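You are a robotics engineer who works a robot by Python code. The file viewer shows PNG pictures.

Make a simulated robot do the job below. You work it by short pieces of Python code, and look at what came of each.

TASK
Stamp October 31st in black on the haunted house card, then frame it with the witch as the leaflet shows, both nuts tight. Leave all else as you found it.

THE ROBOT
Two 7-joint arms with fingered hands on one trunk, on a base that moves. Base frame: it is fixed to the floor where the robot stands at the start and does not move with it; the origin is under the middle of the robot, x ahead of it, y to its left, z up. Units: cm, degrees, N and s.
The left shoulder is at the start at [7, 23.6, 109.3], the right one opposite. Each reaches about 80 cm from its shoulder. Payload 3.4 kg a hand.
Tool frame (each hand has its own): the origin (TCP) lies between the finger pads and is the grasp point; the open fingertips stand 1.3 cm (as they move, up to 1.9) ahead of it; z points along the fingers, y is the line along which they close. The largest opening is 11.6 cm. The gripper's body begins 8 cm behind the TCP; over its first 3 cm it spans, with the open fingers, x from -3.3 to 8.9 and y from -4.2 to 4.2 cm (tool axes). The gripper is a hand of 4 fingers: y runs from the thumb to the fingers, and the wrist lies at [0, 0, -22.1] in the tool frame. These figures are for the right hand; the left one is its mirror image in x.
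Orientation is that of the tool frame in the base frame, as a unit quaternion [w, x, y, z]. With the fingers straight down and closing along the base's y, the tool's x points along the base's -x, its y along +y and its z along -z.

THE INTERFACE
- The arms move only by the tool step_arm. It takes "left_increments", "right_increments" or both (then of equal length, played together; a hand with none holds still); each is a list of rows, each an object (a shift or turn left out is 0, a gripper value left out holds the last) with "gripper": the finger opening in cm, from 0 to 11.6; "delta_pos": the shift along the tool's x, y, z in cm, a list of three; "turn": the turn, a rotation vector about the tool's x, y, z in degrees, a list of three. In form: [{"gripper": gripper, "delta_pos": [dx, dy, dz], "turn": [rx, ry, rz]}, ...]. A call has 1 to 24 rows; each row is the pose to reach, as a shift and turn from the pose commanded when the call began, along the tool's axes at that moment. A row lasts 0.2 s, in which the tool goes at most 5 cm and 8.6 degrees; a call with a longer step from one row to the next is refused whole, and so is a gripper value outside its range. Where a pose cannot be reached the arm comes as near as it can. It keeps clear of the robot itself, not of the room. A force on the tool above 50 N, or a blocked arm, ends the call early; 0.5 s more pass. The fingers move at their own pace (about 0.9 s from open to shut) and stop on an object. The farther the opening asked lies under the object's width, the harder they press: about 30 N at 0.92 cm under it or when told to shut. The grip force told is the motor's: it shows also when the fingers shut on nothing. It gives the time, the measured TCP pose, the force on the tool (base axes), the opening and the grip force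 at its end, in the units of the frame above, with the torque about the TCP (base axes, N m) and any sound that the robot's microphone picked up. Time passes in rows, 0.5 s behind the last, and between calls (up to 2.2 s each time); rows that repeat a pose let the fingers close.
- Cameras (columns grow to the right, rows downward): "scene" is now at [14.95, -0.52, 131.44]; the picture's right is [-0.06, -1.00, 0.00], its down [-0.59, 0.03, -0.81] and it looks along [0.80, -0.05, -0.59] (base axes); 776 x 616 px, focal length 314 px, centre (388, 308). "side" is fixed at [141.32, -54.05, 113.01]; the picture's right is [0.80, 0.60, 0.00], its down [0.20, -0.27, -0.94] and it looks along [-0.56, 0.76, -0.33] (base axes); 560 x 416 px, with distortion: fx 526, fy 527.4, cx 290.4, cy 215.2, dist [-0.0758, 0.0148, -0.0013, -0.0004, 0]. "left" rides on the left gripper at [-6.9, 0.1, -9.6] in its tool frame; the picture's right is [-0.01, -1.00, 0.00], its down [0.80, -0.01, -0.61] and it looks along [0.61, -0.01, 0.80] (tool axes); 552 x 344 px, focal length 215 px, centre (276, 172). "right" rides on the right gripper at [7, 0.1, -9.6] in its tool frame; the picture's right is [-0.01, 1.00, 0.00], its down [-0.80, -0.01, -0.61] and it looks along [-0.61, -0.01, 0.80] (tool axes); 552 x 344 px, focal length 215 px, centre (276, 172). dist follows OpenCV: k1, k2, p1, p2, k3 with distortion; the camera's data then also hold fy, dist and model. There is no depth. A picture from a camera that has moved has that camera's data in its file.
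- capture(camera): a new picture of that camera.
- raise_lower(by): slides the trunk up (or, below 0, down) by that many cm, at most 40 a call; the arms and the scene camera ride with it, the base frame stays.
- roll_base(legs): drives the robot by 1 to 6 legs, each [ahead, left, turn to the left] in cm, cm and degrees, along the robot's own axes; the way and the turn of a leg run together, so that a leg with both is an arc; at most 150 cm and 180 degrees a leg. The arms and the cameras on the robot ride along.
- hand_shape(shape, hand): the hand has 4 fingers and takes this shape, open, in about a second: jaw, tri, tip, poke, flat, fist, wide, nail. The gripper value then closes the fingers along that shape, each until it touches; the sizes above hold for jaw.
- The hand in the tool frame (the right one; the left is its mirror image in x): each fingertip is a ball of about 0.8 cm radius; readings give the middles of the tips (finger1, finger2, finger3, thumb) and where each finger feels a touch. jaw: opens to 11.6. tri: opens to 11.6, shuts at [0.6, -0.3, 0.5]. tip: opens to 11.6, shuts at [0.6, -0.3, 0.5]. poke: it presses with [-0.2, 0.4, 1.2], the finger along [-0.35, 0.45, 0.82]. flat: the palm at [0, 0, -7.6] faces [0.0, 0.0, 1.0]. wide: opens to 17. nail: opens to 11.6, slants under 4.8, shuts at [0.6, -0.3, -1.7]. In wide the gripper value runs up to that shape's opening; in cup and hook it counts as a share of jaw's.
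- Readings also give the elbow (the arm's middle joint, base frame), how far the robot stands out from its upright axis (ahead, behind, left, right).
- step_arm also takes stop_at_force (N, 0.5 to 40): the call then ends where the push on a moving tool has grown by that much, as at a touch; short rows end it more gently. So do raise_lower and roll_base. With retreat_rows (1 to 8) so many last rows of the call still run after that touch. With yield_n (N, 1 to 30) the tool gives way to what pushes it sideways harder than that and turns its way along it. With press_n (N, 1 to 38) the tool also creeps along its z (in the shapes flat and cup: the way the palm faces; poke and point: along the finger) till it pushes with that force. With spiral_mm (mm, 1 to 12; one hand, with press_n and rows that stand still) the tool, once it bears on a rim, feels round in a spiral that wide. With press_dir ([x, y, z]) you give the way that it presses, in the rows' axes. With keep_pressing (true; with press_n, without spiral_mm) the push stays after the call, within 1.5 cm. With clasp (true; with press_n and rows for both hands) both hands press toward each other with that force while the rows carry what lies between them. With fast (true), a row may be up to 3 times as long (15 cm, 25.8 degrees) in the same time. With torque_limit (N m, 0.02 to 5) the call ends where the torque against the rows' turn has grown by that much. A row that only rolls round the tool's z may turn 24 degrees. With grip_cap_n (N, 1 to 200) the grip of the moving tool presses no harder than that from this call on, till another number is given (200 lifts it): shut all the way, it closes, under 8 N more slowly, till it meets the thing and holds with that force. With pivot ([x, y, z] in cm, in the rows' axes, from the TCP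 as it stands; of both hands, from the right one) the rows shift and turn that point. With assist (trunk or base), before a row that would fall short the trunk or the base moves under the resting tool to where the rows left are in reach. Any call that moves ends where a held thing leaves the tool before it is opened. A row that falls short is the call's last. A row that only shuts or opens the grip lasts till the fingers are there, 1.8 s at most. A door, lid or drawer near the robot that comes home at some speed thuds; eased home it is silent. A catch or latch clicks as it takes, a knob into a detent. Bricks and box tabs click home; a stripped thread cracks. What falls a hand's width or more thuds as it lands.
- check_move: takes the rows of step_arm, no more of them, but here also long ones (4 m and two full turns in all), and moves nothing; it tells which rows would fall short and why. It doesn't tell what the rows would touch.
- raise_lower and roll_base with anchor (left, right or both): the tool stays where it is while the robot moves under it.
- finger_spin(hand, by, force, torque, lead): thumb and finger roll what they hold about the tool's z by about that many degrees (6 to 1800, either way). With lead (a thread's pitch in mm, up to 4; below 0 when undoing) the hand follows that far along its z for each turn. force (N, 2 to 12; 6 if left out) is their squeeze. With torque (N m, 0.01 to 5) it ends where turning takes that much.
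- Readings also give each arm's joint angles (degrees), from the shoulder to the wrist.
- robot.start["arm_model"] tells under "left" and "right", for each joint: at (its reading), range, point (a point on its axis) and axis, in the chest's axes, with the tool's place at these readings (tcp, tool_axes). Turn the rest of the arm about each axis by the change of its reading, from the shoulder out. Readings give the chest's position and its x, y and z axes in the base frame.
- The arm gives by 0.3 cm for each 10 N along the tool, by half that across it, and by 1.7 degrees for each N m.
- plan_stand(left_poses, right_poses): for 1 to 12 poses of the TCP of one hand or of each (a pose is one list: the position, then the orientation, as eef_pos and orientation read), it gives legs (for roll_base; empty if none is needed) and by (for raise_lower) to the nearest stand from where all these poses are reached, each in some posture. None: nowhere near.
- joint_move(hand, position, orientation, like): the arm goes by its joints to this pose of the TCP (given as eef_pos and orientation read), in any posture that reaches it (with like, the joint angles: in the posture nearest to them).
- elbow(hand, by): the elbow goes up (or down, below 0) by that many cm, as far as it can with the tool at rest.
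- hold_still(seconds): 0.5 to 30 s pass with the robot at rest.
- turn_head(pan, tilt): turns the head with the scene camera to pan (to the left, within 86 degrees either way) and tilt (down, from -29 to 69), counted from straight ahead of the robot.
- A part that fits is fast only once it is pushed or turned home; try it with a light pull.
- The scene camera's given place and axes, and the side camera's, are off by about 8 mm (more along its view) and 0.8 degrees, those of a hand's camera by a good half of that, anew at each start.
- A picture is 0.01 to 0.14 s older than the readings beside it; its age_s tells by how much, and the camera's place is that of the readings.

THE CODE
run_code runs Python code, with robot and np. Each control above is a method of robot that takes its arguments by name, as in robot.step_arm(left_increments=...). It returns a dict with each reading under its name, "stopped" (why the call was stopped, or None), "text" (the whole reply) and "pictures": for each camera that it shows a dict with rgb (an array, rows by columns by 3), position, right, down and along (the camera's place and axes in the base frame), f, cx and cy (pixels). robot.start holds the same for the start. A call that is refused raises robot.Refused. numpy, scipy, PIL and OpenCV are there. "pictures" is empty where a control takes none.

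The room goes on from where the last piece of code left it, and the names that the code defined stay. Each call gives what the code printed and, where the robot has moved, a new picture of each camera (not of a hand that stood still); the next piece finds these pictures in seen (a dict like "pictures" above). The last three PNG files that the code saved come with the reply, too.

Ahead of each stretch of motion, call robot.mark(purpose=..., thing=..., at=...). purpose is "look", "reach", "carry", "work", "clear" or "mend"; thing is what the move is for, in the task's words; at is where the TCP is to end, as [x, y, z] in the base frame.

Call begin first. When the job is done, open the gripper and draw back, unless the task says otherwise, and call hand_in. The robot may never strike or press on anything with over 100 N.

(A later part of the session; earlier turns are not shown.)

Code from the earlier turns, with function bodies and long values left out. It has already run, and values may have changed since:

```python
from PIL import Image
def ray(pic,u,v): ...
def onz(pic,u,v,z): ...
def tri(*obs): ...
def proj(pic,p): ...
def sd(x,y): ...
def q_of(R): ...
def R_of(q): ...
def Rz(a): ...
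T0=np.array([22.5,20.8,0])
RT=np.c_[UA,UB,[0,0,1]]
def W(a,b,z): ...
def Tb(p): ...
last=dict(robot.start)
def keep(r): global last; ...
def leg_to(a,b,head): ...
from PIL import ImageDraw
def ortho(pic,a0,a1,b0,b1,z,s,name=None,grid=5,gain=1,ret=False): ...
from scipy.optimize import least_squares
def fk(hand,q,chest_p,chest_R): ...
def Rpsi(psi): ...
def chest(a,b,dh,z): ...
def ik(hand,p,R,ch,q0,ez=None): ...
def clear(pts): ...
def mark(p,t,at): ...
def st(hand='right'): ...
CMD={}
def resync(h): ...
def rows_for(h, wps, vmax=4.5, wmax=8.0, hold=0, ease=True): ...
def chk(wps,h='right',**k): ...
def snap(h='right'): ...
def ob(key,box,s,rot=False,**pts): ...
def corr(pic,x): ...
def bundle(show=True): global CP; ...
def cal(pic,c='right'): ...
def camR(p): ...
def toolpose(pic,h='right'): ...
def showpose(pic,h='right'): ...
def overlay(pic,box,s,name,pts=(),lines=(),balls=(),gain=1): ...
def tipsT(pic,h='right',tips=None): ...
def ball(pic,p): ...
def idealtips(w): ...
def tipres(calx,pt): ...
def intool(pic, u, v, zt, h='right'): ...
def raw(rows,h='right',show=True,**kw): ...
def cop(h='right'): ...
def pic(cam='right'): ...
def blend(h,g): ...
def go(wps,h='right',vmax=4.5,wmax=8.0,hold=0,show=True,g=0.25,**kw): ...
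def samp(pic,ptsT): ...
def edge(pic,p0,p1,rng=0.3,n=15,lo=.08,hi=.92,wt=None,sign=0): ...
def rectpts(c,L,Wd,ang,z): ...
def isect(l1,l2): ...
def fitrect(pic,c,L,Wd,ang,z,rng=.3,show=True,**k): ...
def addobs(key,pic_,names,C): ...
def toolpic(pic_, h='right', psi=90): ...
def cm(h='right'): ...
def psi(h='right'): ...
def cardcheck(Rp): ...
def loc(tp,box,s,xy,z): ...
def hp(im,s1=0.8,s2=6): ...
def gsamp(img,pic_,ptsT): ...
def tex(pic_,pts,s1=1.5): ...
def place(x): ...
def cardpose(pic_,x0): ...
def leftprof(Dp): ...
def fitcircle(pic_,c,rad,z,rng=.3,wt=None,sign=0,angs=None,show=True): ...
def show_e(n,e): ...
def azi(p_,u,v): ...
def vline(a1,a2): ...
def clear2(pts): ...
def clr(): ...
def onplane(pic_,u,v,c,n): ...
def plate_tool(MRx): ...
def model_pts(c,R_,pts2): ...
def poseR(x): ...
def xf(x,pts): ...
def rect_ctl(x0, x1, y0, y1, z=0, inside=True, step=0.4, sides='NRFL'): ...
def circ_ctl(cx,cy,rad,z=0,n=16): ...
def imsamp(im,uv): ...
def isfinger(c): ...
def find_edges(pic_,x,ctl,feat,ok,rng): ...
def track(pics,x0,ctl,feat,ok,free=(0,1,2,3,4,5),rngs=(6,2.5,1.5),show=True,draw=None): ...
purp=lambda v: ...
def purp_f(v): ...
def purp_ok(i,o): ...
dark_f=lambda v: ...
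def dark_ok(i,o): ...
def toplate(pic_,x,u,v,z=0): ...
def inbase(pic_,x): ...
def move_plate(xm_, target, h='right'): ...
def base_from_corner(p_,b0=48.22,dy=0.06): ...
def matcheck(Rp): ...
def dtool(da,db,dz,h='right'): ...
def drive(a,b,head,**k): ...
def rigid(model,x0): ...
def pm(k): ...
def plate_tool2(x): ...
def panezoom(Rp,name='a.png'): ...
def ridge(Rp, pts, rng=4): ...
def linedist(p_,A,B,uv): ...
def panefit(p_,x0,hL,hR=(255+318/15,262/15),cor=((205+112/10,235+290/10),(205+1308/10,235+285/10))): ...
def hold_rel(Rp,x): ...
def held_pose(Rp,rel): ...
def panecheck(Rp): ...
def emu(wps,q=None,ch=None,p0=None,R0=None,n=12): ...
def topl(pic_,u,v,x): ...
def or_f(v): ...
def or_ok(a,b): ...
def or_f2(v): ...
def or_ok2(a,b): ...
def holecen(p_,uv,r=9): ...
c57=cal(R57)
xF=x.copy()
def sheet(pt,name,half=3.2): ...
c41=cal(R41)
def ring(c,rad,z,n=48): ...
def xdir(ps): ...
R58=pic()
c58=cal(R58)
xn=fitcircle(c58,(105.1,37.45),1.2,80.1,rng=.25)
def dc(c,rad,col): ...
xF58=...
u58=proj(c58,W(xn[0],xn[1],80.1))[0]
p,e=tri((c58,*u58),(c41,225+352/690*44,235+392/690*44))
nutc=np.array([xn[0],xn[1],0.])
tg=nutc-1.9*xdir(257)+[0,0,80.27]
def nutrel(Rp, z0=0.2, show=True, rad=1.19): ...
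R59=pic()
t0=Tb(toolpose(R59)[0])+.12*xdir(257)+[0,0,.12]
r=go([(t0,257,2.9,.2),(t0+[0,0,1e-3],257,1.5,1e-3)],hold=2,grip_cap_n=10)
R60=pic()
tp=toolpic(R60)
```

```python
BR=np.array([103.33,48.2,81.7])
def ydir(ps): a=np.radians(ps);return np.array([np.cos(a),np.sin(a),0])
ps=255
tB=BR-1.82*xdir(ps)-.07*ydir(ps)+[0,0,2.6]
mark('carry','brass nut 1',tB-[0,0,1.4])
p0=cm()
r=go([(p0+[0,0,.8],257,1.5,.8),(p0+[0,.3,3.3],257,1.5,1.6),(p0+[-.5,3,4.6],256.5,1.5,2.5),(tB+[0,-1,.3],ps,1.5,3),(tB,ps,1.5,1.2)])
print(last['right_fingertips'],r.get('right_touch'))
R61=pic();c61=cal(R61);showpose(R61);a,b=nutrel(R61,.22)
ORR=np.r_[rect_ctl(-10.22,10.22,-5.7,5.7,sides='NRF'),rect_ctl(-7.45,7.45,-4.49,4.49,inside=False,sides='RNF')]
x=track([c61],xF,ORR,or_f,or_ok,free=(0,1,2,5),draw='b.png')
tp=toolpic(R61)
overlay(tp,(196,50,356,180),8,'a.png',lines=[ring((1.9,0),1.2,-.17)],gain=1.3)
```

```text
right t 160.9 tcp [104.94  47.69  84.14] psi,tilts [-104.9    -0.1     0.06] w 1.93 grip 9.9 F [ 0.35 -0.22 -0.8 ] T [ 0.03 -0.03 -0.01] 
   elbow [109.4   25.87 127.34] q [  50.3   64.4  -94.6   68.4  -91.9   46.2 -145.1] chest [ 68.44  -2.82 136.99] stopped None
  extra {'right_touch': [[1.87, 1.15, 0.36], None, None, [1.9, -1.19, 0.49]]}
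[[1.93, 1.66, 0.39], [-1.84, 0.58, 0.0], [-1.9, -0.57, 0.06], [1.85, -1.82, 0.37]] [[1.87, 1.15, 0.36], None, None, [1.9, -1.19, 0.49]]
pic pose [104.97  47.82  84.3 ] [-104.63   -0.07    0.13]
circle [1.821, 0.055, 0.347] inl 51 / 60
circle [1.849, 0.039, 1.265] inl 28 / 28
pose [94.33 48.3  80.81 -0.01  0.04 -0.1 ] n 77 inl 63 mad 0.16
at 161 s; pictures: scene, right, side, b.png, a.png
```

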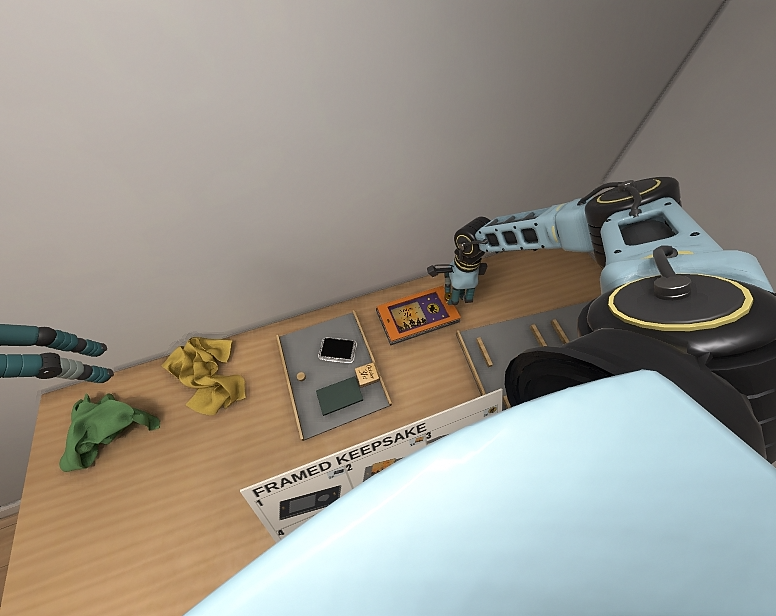

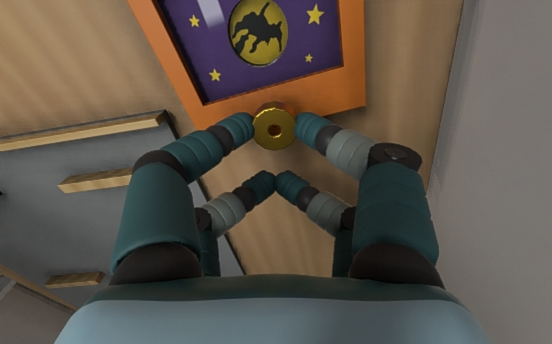

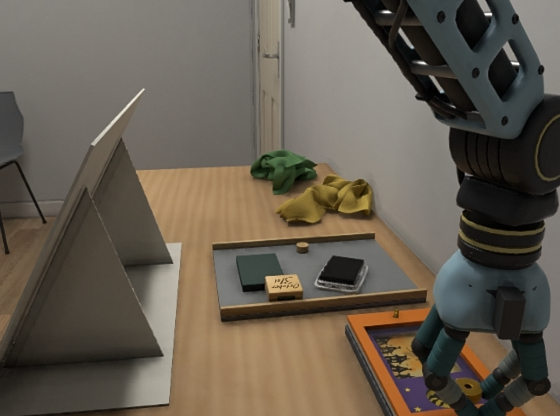

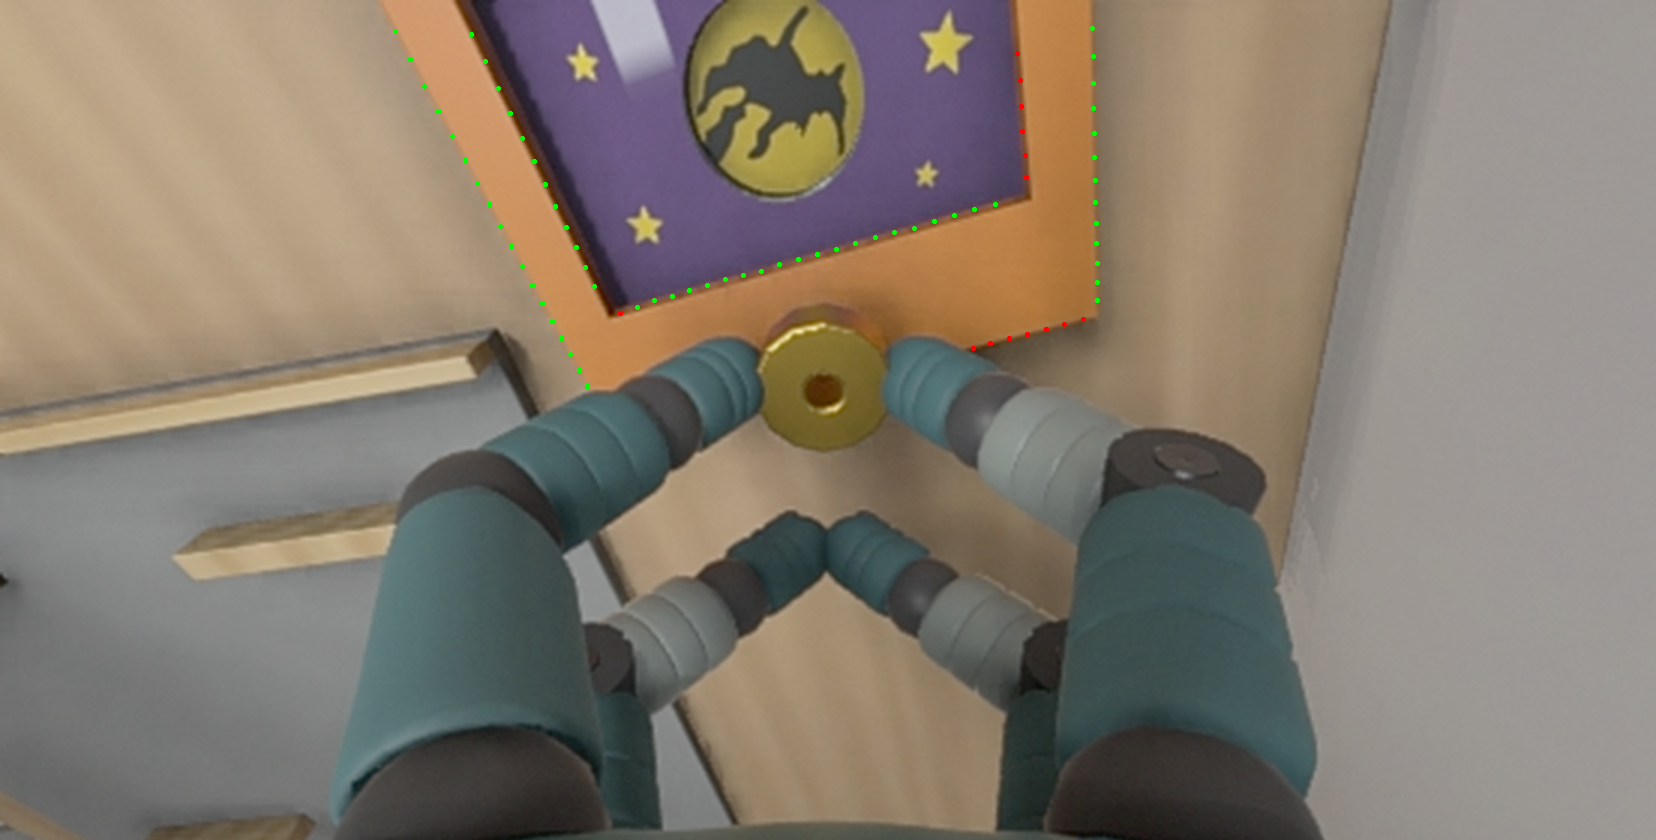

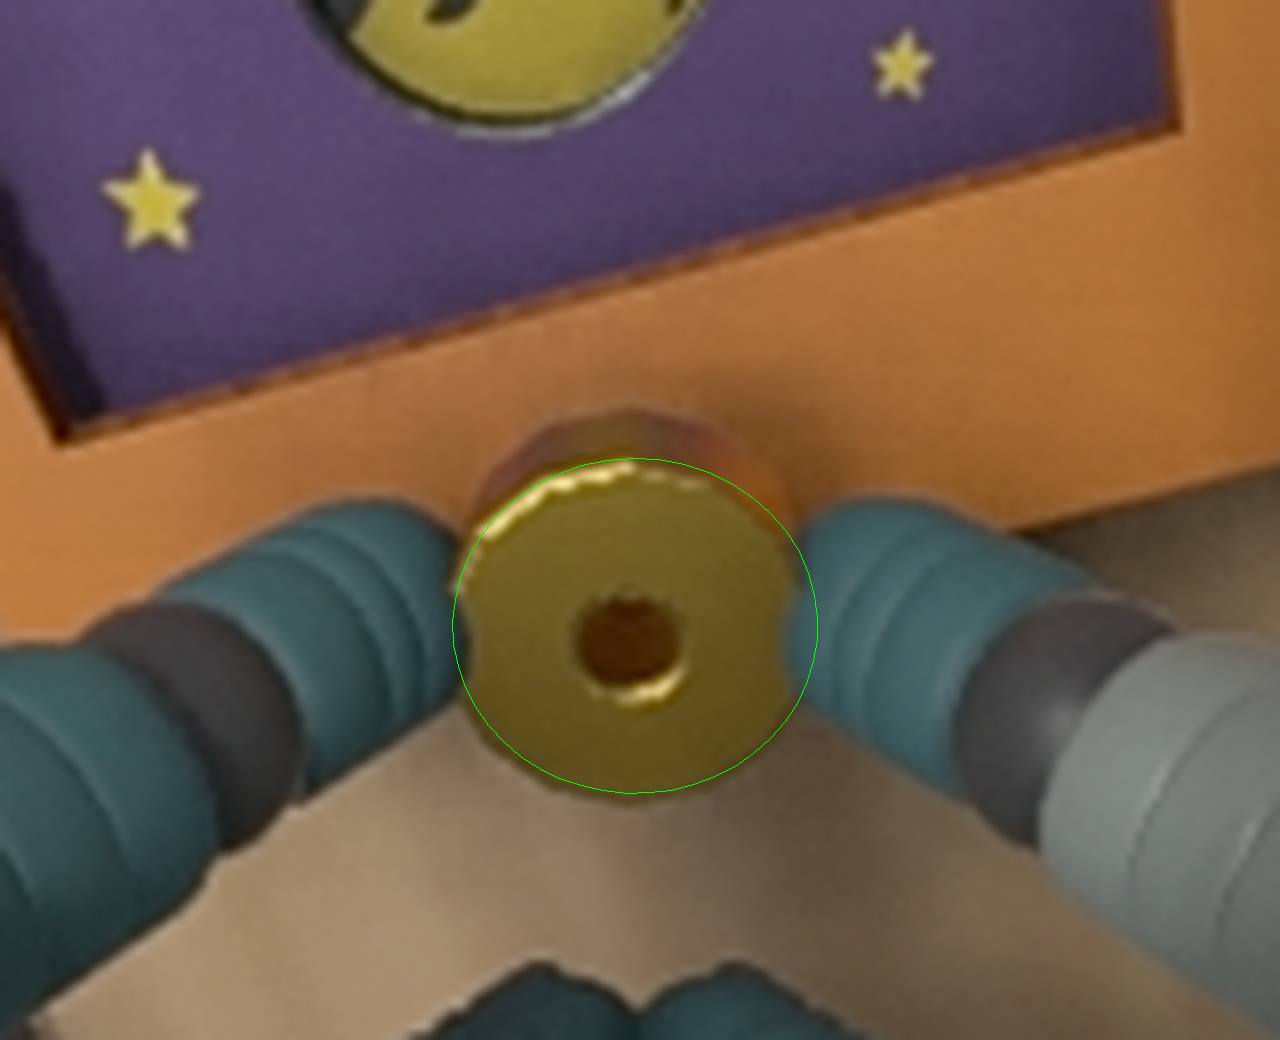

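```python
def lum_f(v): return v[...,0]
def lum_ok(a,b): return (or_f(a)>25)&(a[...,0]>b[...,0]+10)
def trackF(c_,x0,so='NRF',si='RNF',free=(0,1,2,5),draw=None,show=True):
    x=np.array(x0,float);free=list(free)
    for rng in(5,2.5,1.5):
        E=[find_edges(c_,x,rect_ctl(-10.22,10.22,-5.7,5.7,sides=so,step=.25),or_f,or_ok,rng),find_edges(c_,x,rect_ctl(-7.45,7.45,-4.49,4.49,inside=False,sides=si,step=.25),lum_f,lum_ok,rng)]
        C_,uv,n=[np.concatenate([e[i] for e in E]) for i in range(3)]
        def f(y):
            xx=x.copy();xx[free]=y;return ((proj(c_,T0+xf(xx,C_[:,:3])@RT.T)-uv)*n).sum(1)
        s=least_squares(f,x[free],loss='cauchy',f_scale=max(.25,rng/6));x[free]=s.x
    if show: print('front',x,'n',len(s.fun),'inl',int((np.abs(s.fun)<.5).sum()),'mad %.2f'%np.median(np.abs(s.fun)))
    if draw:
        im=Image.fromarray((255*(c_['rgb']/255.)**.75).astype(np.uint8));im=im.resize((im.width*3,im.height*3),Image.LANCZOS);d=ImageDraw.Draw(im)
        for q,e in zip(uv,s.fun): d.ellipse([q[0]*3-2,q[1]*3-2,q[0]*3+2,q[1]*3+2],fill=(0,255,0) if abs(e)<.5 else (255,0,0))
        im.crop((200,0,im.width-200,700)).save(draw)
    return x
x61=trackF(c61,xF,draw='a.png');x61b=trackF(c61,xF,free=range(6))
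def nutworld(Rp,a,z0=.22):
    p_,Rt_=toolpose(Rp);return Tb(p_+Rt_@np.array([a[0],-a[1],z0])),Tb(p_+Rt_@np.array([a[0],-a[1],z0+1.3]))
nt,nb=nutworld(R61,a);print('nut top',nt,'bottom',nb,'bolt',xf(x61,[8.88,.05,.92]),xf(x61b,[8.88,.05,.92]))
trackF(c58,xF);trackF(c57,xF,so='NRFL',si='NRFL',free=range(6))
print(Tb(onz(c57,650/2.5,93/2.5,81.7)))
```

```text
front [94.44 48.28 80.81 -0.01  0.04  0.  ] n 126 inl 119 mad 0.03
front [94.44 48.29 80.83 -0.21  0.23 -0.04] n 126 inl 125 mad 0.07
nut top [103.2   48.22  84.07] bottom [103.2   48.22  82.77] bolt [103.32  48.33  81.73] [103.32  48.34  81.71]
front [94.56 48.12 80.51 -0.01  0.04 -0.12] n 63 inl 62 mad 0.01
front [94.31 48.12 80.77  0.04  0.02 -0.07] n 432 inl 407 mad 0.09
[103.24  48.1   81.7 ]
at 161 s; pictures: a.png
```

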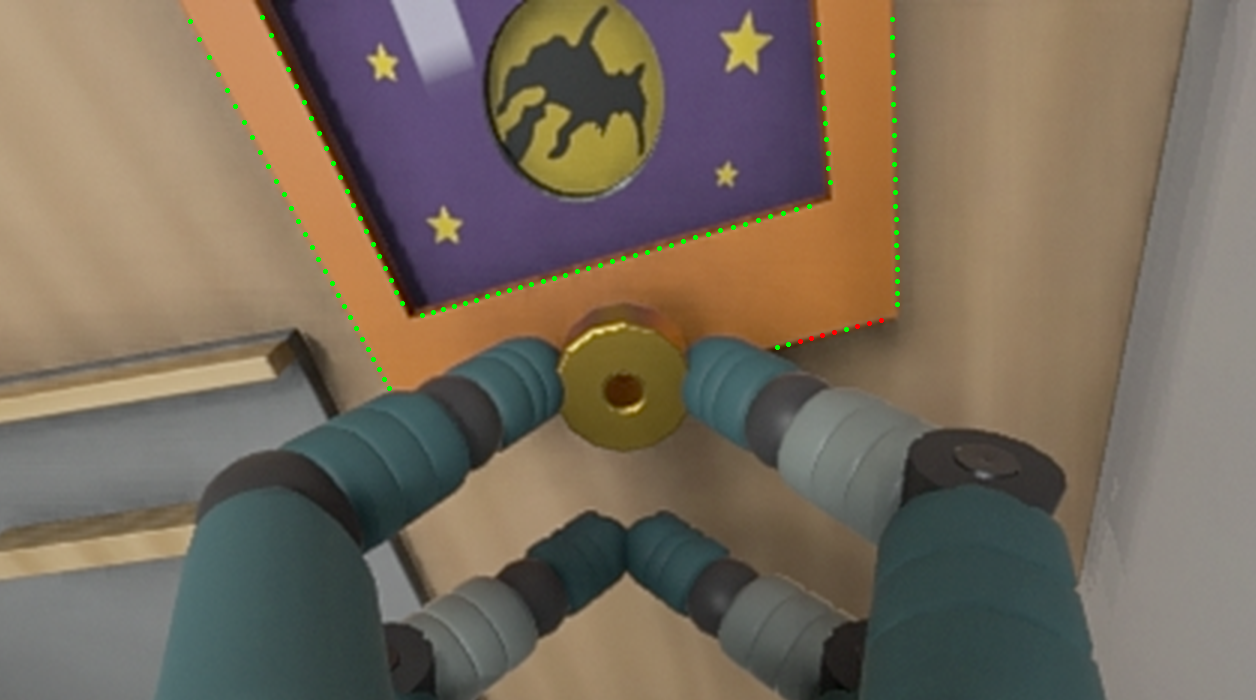

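```python
print(cm())
r=go([(cm()+[.15,.08,-.7],ps,1.5)],vmax=.4,g=0)
def nutcheck(Rp,bx=8.91,so='NRF',si='RNF',z0=.22):
    a,b=nutrel(Rp,z0,show=False);x=trackF(cal(Rp),xF,so=so,si=si)
    nt,nb=nutworld(Rp,a,z0);bo=xf(x,[bx,.02,.92]);print('nut in tool',a,'top',nt,'bolt tip',bo,'bolt-nut',bo-nb);return bo-nb,x,nt
R62=pic();dlt,x,nt=nutcheck(R62)
```

```text
[105.06  47.77  84.26]
right t 161.6 tcp [105.04  48.    83.45] psi,tilts [-104.9    -0.1     0.06] w 1.93 grip 10.3 F [ 0.07  0.07 -1.  ] T [-0.02  0.01 -0.01] 
   elbow [109.24  26.33 126.89] q [  49.5   63.   -94.3   65.7  -90.7   45.6 -146.7] chest [ 68.43  -2.8  136.99] stopped None
  extra {'right_touch': [[1.79, 1.09, 0.42], None, None, [1.89, -1.22, 0.48]]}
front [94.51 48.21 80.75 -0.01  0.04 -0.1 ] n 121 inl 112 mad 0.03
nut in tool [1.81 0.05 0.34] top [103.5   48.36  83.3 ] bolt tip [103.42  48.22  81.67] bolt-nut [-0.09 -0.15 -0.34]
at 162 s; pictures: scene, right, side
```

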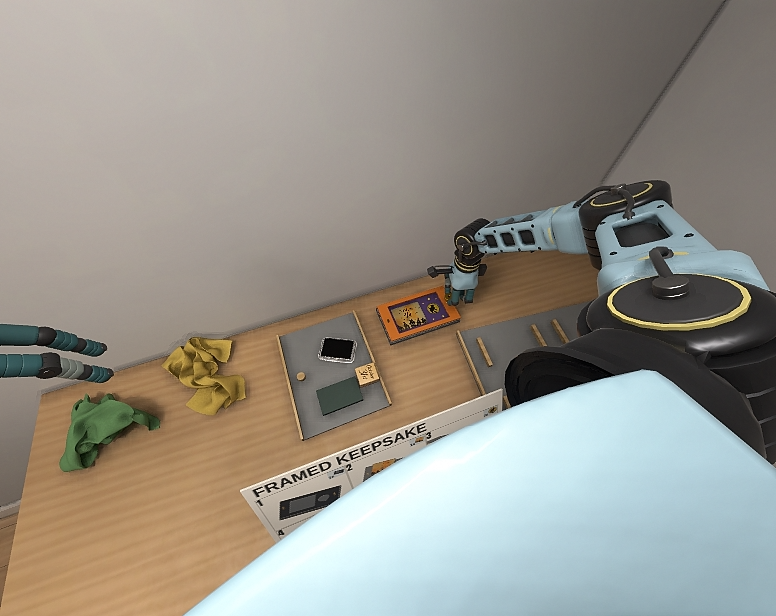

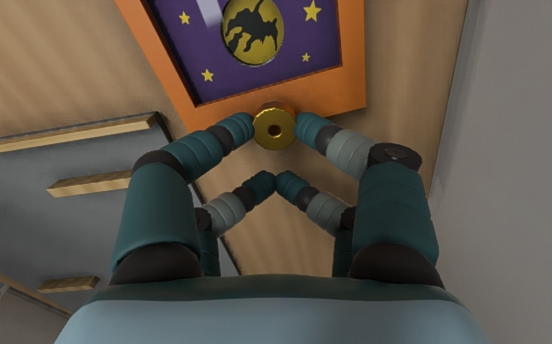

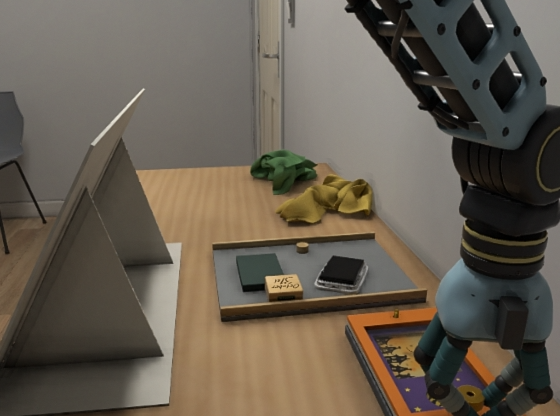

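```python
p0=cm()
r=go([(p0+[-.06,-.11,-.12],ps,1.5,.12),(p0+[-.06,-.11,-1.1],ps,1.5,.12)],stop_at_force=2,g=0)
R63=pic();dlt,x,nt=nutcheck(R63)
tp=toolpic(R63)
overlay(tp,(196,50,356,180),8,'a.png',lines=[ring((1.9,0),1.2,-.17)],gain=1.3)
```

```text
right t 163.4 tcp [105.19  47.93  83.28] psi,tilts [-104.9    -0.1     0.06] w 1.93 grip 9.7 F [ 0.14 -0.15  0.4 ] T [-0.03  0.04 -0.03] 
   elbow [109.07  26.16 126.71] q [  49.1   62.6  -94.3   65.   -90.5   45.2 -147.1] chest [ 68.43  -2.82 136.99] stopped stopped in row 6 (right hand): the force on the tool changed by as much as was asked; the commanded pose now lies on the row's line, as far along as the tool got
  extra {'right_touch': [[1.82, 1.07, 0.3], None, None, [1.82, -1.25, 0.42]], 'stopped in row 6 (right hand)': "the force on the tool changed by as much as was asked; the commanded pose now lies on the row's line, as far along as the tool got"}
front [94.41 48.19 80.68 -0.01  0.04 -0.09] n 121 inl 112 mad 0.03
nut in tool [1.78 0.05 0.33] top [103.47  48.25  82.9 ] bolt tip [103.32  48.2   81.59] bolt-nut [-0.15 -0.05 -0.01]
at 163 s; pictures: scene, right, side, a.png
```

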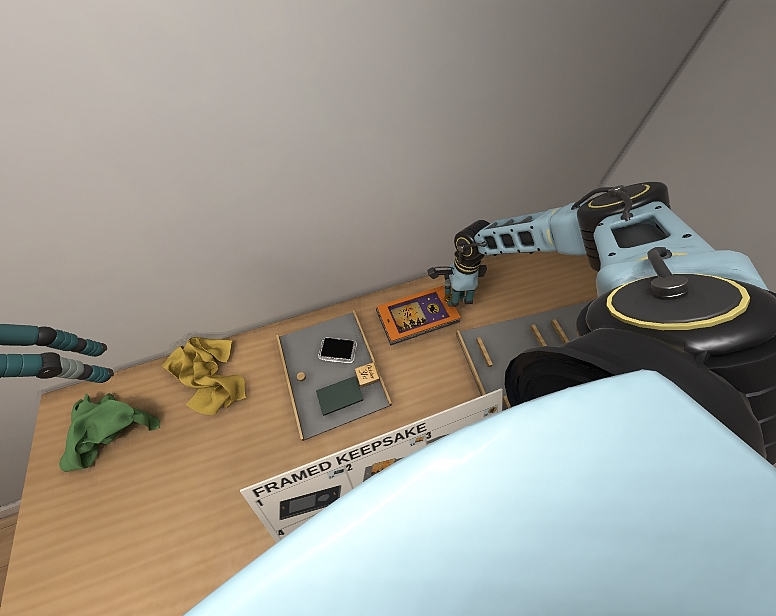

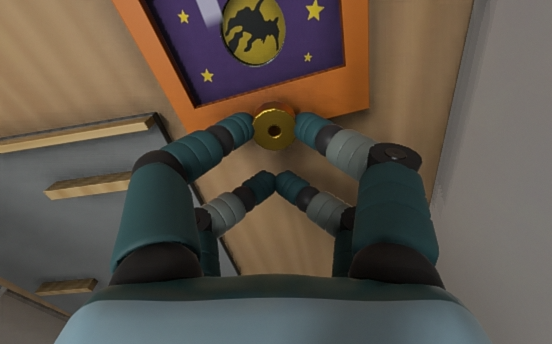

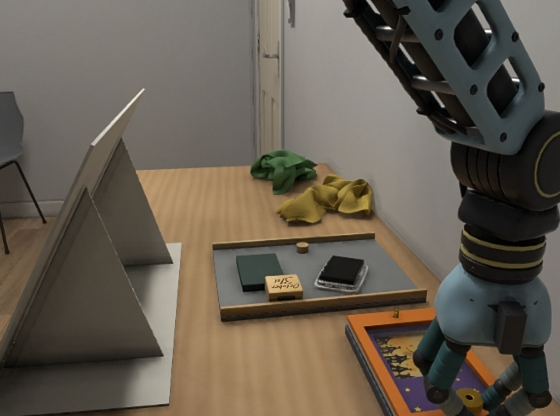

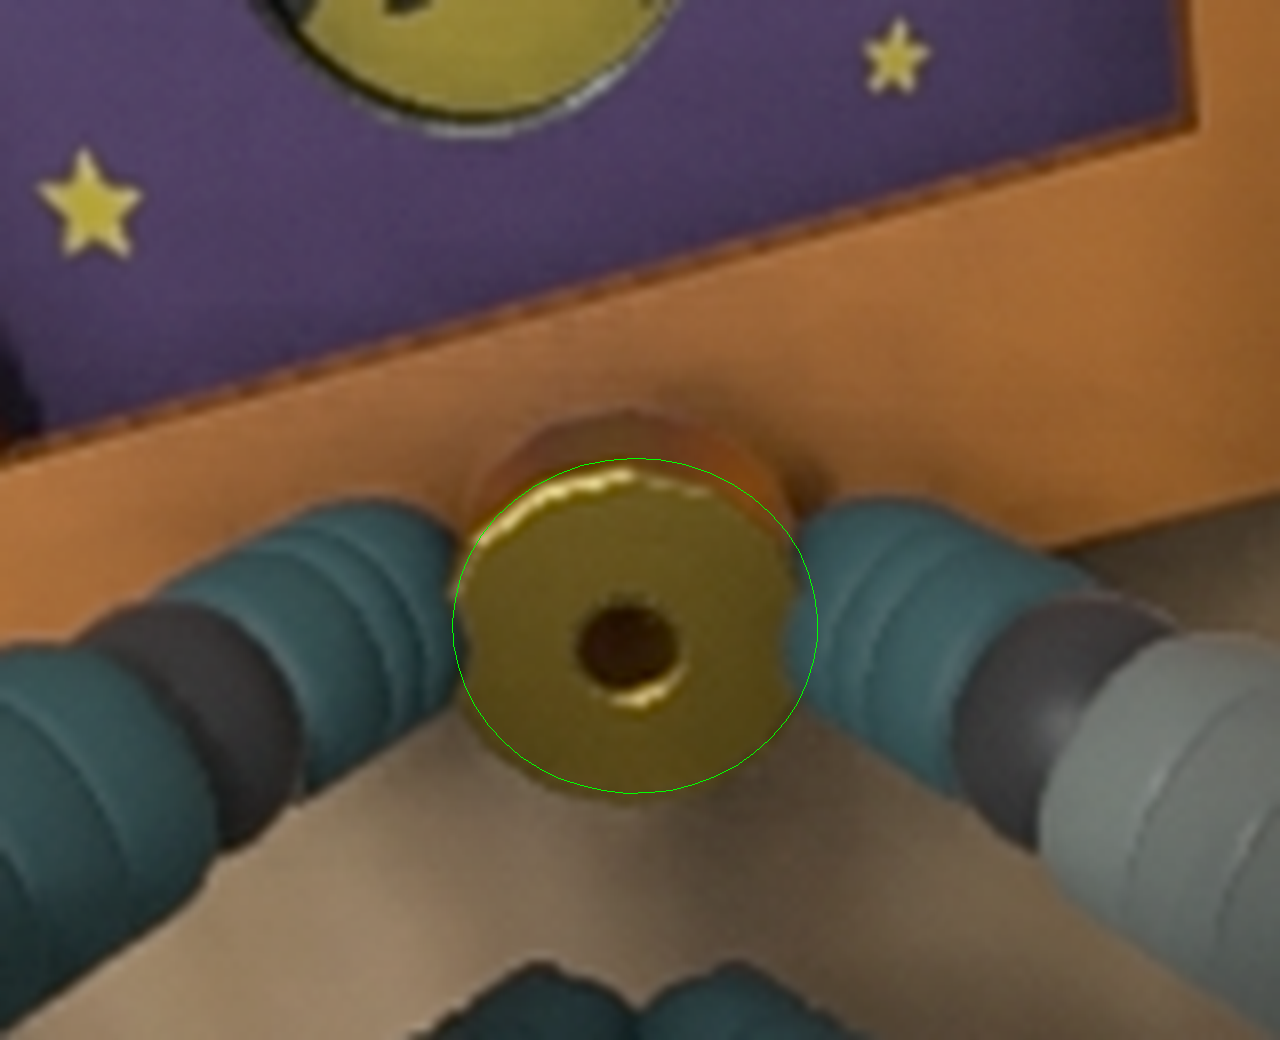

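```python
p0=cm()
r=go([(p0+[-.13,-.04,.03],ps,1.5,.07),(p0+[-.13,-.04,-.7],ps,1.5,.1)],stop_at_force=2.5,g=0)
R64=pic();dlt,x,nt=nutcheck(R64)
tp=toolpic(R64)
overlay(tp,(196,50,356,180),8,'a.png',lines=[ring((1.9,0),1.2,-.17)],gain=1.3)
```

```text
right t 165.8 tcp [105.06  47.79  82.59] psi,tilts [-104.9    -0.04    0.16] w 1.92 grip 10.2 F [0.45 0.83 1.2 ] T [ 0.04  0.03 -0.01] 
   elbow [108.62  26.16 126.64] q [  48.5   61.6  -94.3   63.9  -90.4   44.7 -147.2] chest [ 68.4   -2.83 137.  ] stopped None
  extra {'right_touch': [[1.72, 1.07, 0.4], None, None, [1.96, -1.25, 0.43]]}
front [94.33 48.14 80.67 -0.01  0.04 -0.12] n 123 inl 115 mad 0.07
nut in tool [1.81 0.05 0.35] top [103.17  48.17  82.37] bolt tip [103.24  48.14  81.59] bolt-nut [ 0.06 -0.03  0.52]
at 166 s; pictures: scene, right, side, a.png
```

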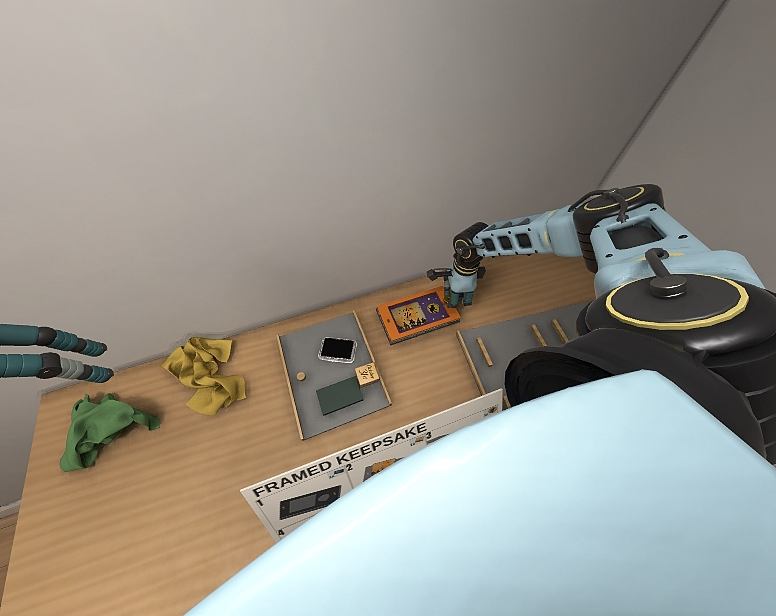

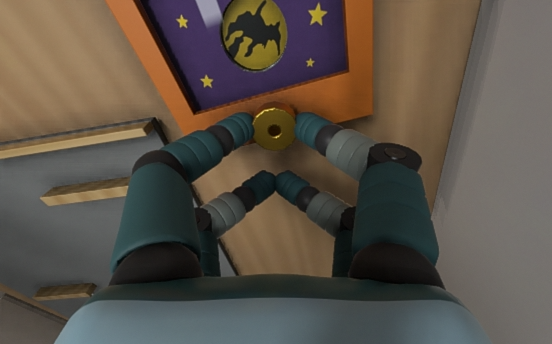

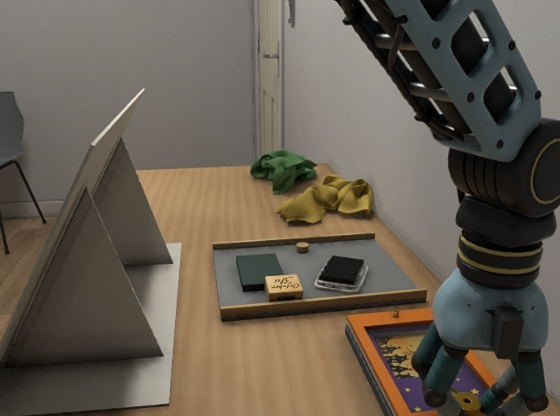

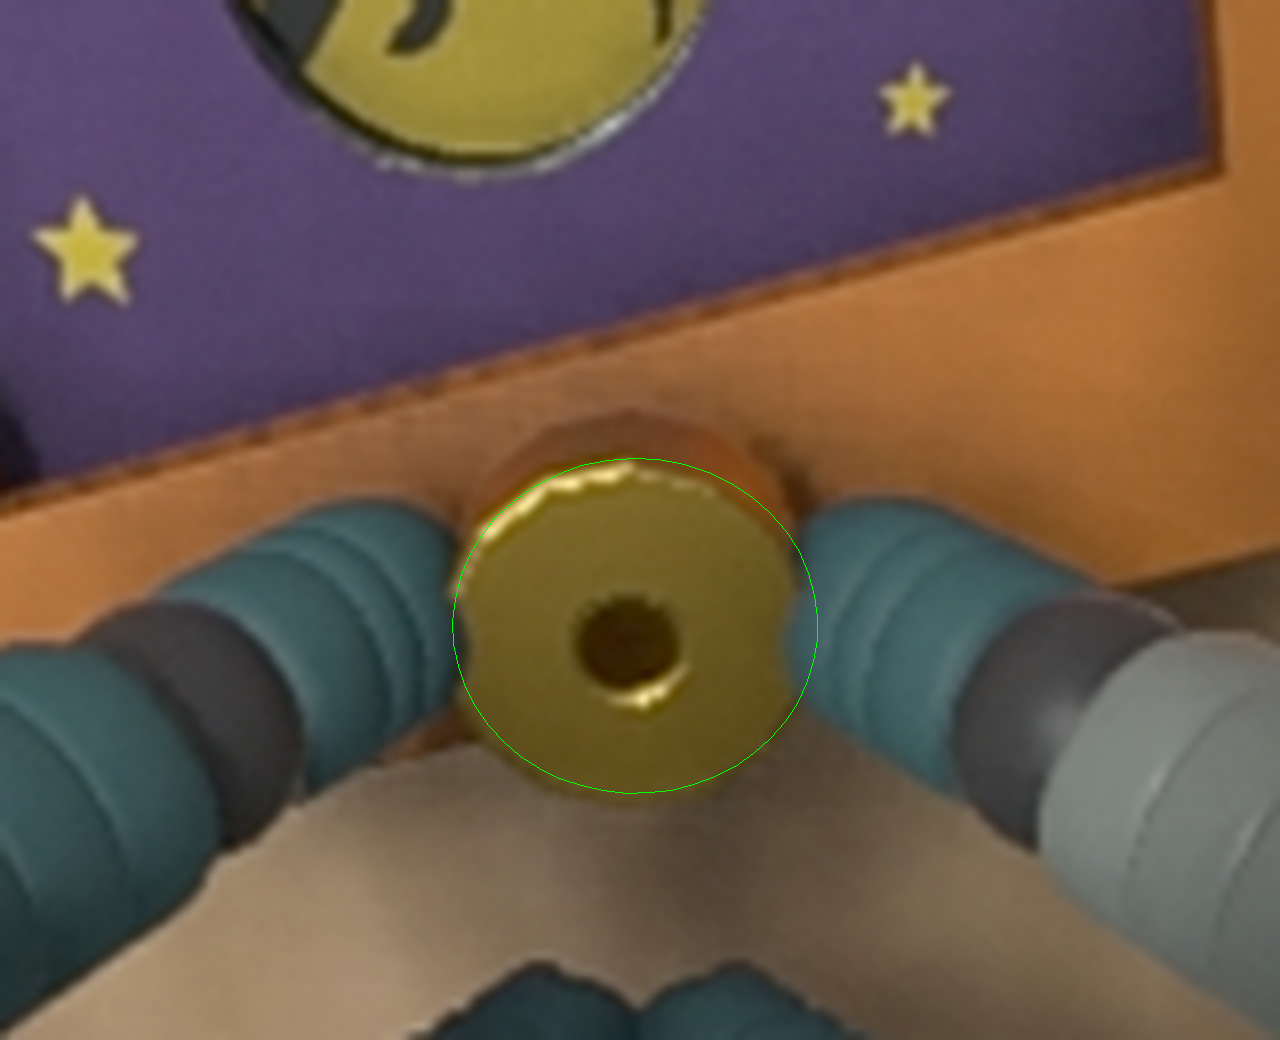

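```python
mark('work','brass nut 1',cm()-[0,0,.4])
r=keep(robot.finger_spin(hand='right',by=30,force=6,torque=0.15,lead=1.0));print(r['text'])
st()
R65=pic();dlt,x,nt=nutcheck(R65)
tp=toolpic(R65)
overlay(tp,(196,50,356,180),8,'a.png',lines=[ring((1.9,0),1.2,-.17)],gain=1.3)
```

```text
time: 176.9
left_eef_pos: [72.13, 17.1, 122.85]
left_orientation: [-0.001, -0.511, 0.859, -0.001]
left_wrist_force: [-1.1, -1.0, 0.4]
left_mean force: [0.11, 0.06, -0.31]
left_torque: [0.01, 0.01, 0.04]
left_width: 11.58
left_finger_force: 0.1
left_shape: jaw
left_fingertips: [[-1.81, 6.64, 0.49], [1.93, 6.57, 0.53], [1.93, -6.64, 0.56], [-1.96, -6.59, 0.45]]
left_joint angles: [71.4, 51.7, -53.6, 118.4, -90.1, 114.3, -27.0]
left_elbow: [44.22, 14.89, 132.54]
right_eef_pos: [131.9, -15.84, 82.56]
right_orientation: [-0.001, 0.487, 0.873, -0.003]
right_wrist_force: [-0.1, -0.4, -0.3]
right_mean force: [-0.12, -0.02, 0.0]
right_torque: [-0.01, 0.0, 0.02]
right_width: 2.93
right_finger_force: 0.1
right_shape: tip
right_fingertips: [[1.9, 2.26, 0.4], [-1.95, 2.09, 0.59], [-1.89, -2.13, 0.46], [1.97, -2.21, 0.41]]
right_joint angles: [47.6, 61.2, -92.8, 63.4, -90.6, 45.4, -147.4]
right_elbow: [119.9, -34.05, 126.29]
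trunk travel left (down, up): [-87.6, 6.4]
robot x, y, heading: [70.55, -28.12, 61.6]
stands out: [50.3, 26.3, 50.9, 53.5]
chest position: [70.62, -27.92, 136.99]
chest axes: [[0.4767, 0.8791, -0.0024], [-0.8791, 0.4767, 0.0007], [0.0017, 0.0018, 1.0]]
head pan, tilt: [-35.0, 58.1]
fingers rolled: 30.0
strokes: 1
right t 176.9 tcp [105.    47.81  82.56] psi,tilts [-105.31   -0.36    0.07] w 2.93 grip 0.1 F [ 0.2  -0.36 -0.3 ] T [-0.01 -0.01  0.02] 
   elbow [108.64  26.31 126.29] q [  47.6   61.2  -92.8   63.4  -90.6   45.4 -147.4] chest [ 68.42  -2.81 136.99] stopped None
front [94.44 48.17 80.66 -0.01  0.04  0.12] n 125 inl 115 mad 0.08
nut in tool [ 1.7  -0.04  0.35] top [103.34  48.23  82.25] bolt tip [103.35  48.21  81.58] bolt-nut [ 0.02 -0.01  0.62]
at 177 s; pictures: scene, right, side, a.png
```

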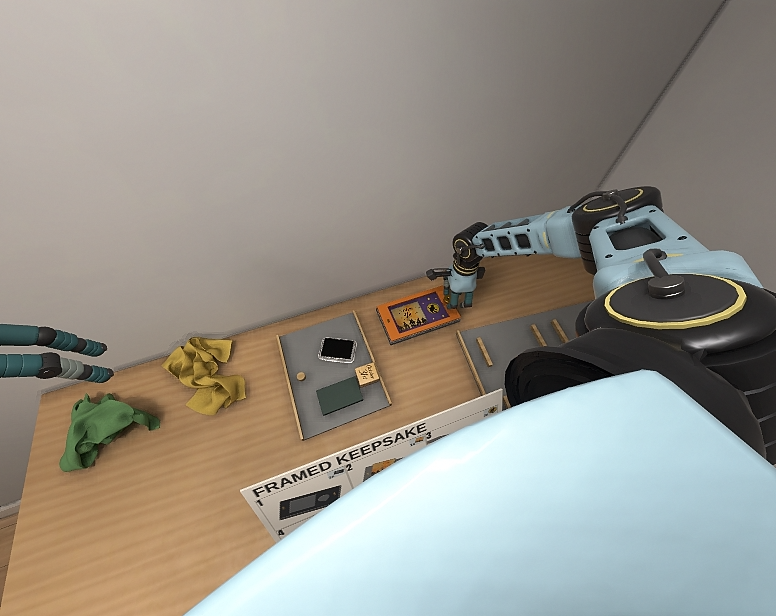

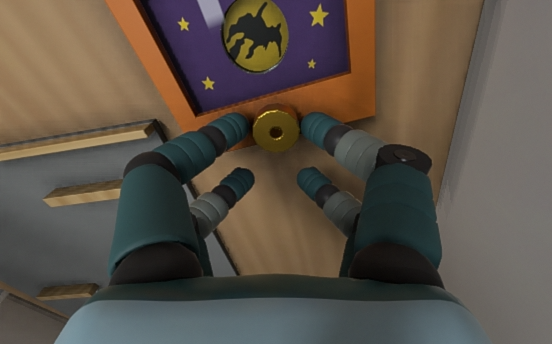

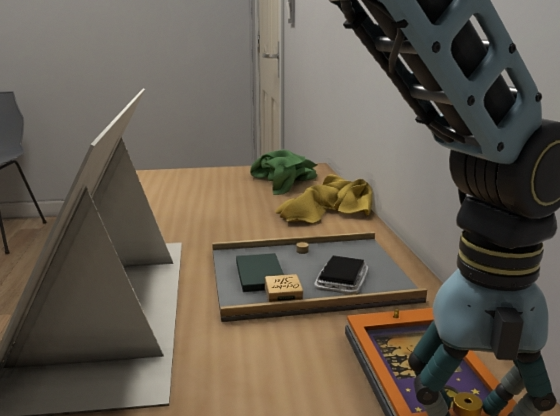

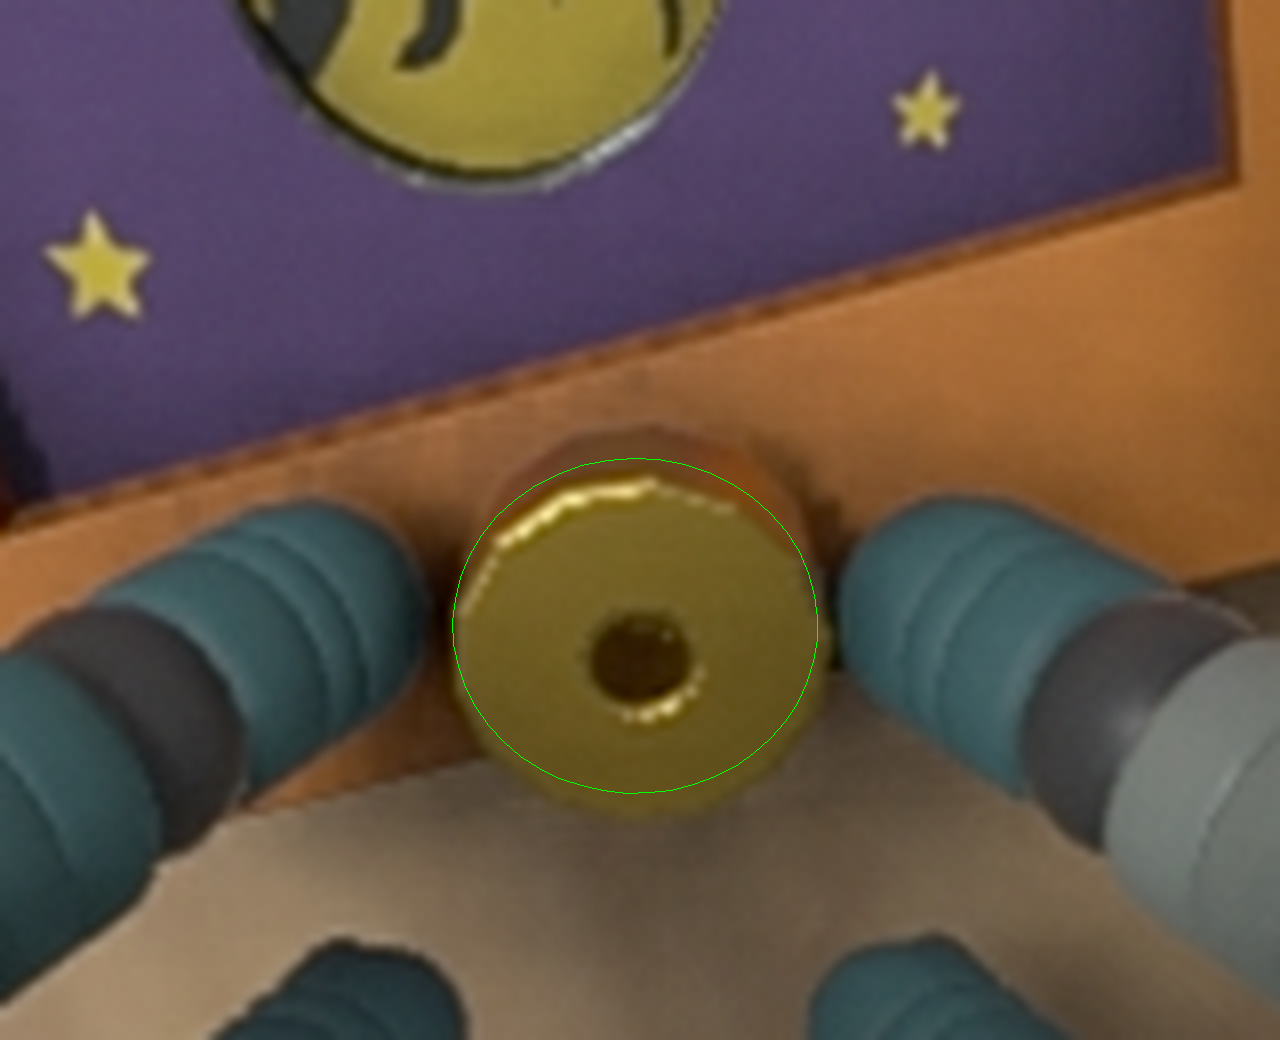

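```python
resync('right');CMD['right'][2]=2.9
def nutz(Rp,x,bx=8.91):
    # height of the nut's top above the front, from its bore lying on the bolt's axis
    c_=cal(Rp);tp=toolpic(Rp);a=fitcircle(tp,(1.8,0),.36,-.22,rng=.35,show=False);uv=proj(tp,T0+np.array([a[0],a[1],-.22])@RT.T)[0]
    o,d=ray(c_,*uv);o=Tb(o);d=d@RT;bo=xf(x,[bx,.02,0]);t=((bo-o)[:2]@d[:2])/(d[:2]@d[:2]);return (o+t*d)[2]-bo[2]
print('height before',nutz(R64,trackF(cal(R64),xF,show=False)),nutz(R65,trackF(cal(R65),xF,show=False)))
r=keep(robot.finger_spin(hand='right',by=720,force=8,torque=0.06,lead=1.2));print({k:v for k,v in r.items() if k not in robot.start and not k.startswith('left') and k!='text'},r['stopped'])
st()
R66=pic();dlt,x,nt=nutcheck(R66);print(nutz(R66,x))
tp=toolpic(R66)
overlay(tp,(196,50,356,180),8,'a.png',lines=[ring((1.9,0),1.2,-.17)],gain=1.3)
```

```text
height before 1.5520023712877986 1.5617559744536322
{'right_mean force': [-0.97, -0.35, -0.03], 'right_touch': [None, None, None, [1.87, -1.4, 0.52]], 'fingers rolled': 13.0, 'strokes': 2} the twist at the wrist rose to the torque asked for
right t 189.6 tcp [104.75  47.67  82.51] psi,tilts [-118.2    -0.56    0.4 ] w 2.39 grip 0.0 F [-1.68 -1.43  0.3 ] T [-0.02  0.04  0.03] 
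   elbow [108.69  26.19 126.39] q [  46.8   61.3  -91.6   63.4  -91.1   45.9 -134.5] chest [ 68.38  -2.86 136.99] stopped the twist at the wrist rose to the torque asked for
front [94.31 48.18 80.89 -0.01  0.04  0.08] n 135 inl 110 mad 0.08
nut in tool [1.75 0.2  0.35] top [103.25  48.21  82.49] bolt tip [103.22  48.21  81.81] bolt-nut [-0.03  0.01  0.61]
1.6576120134767507
at 190 s; pictures: scene, right, side, a.png
```

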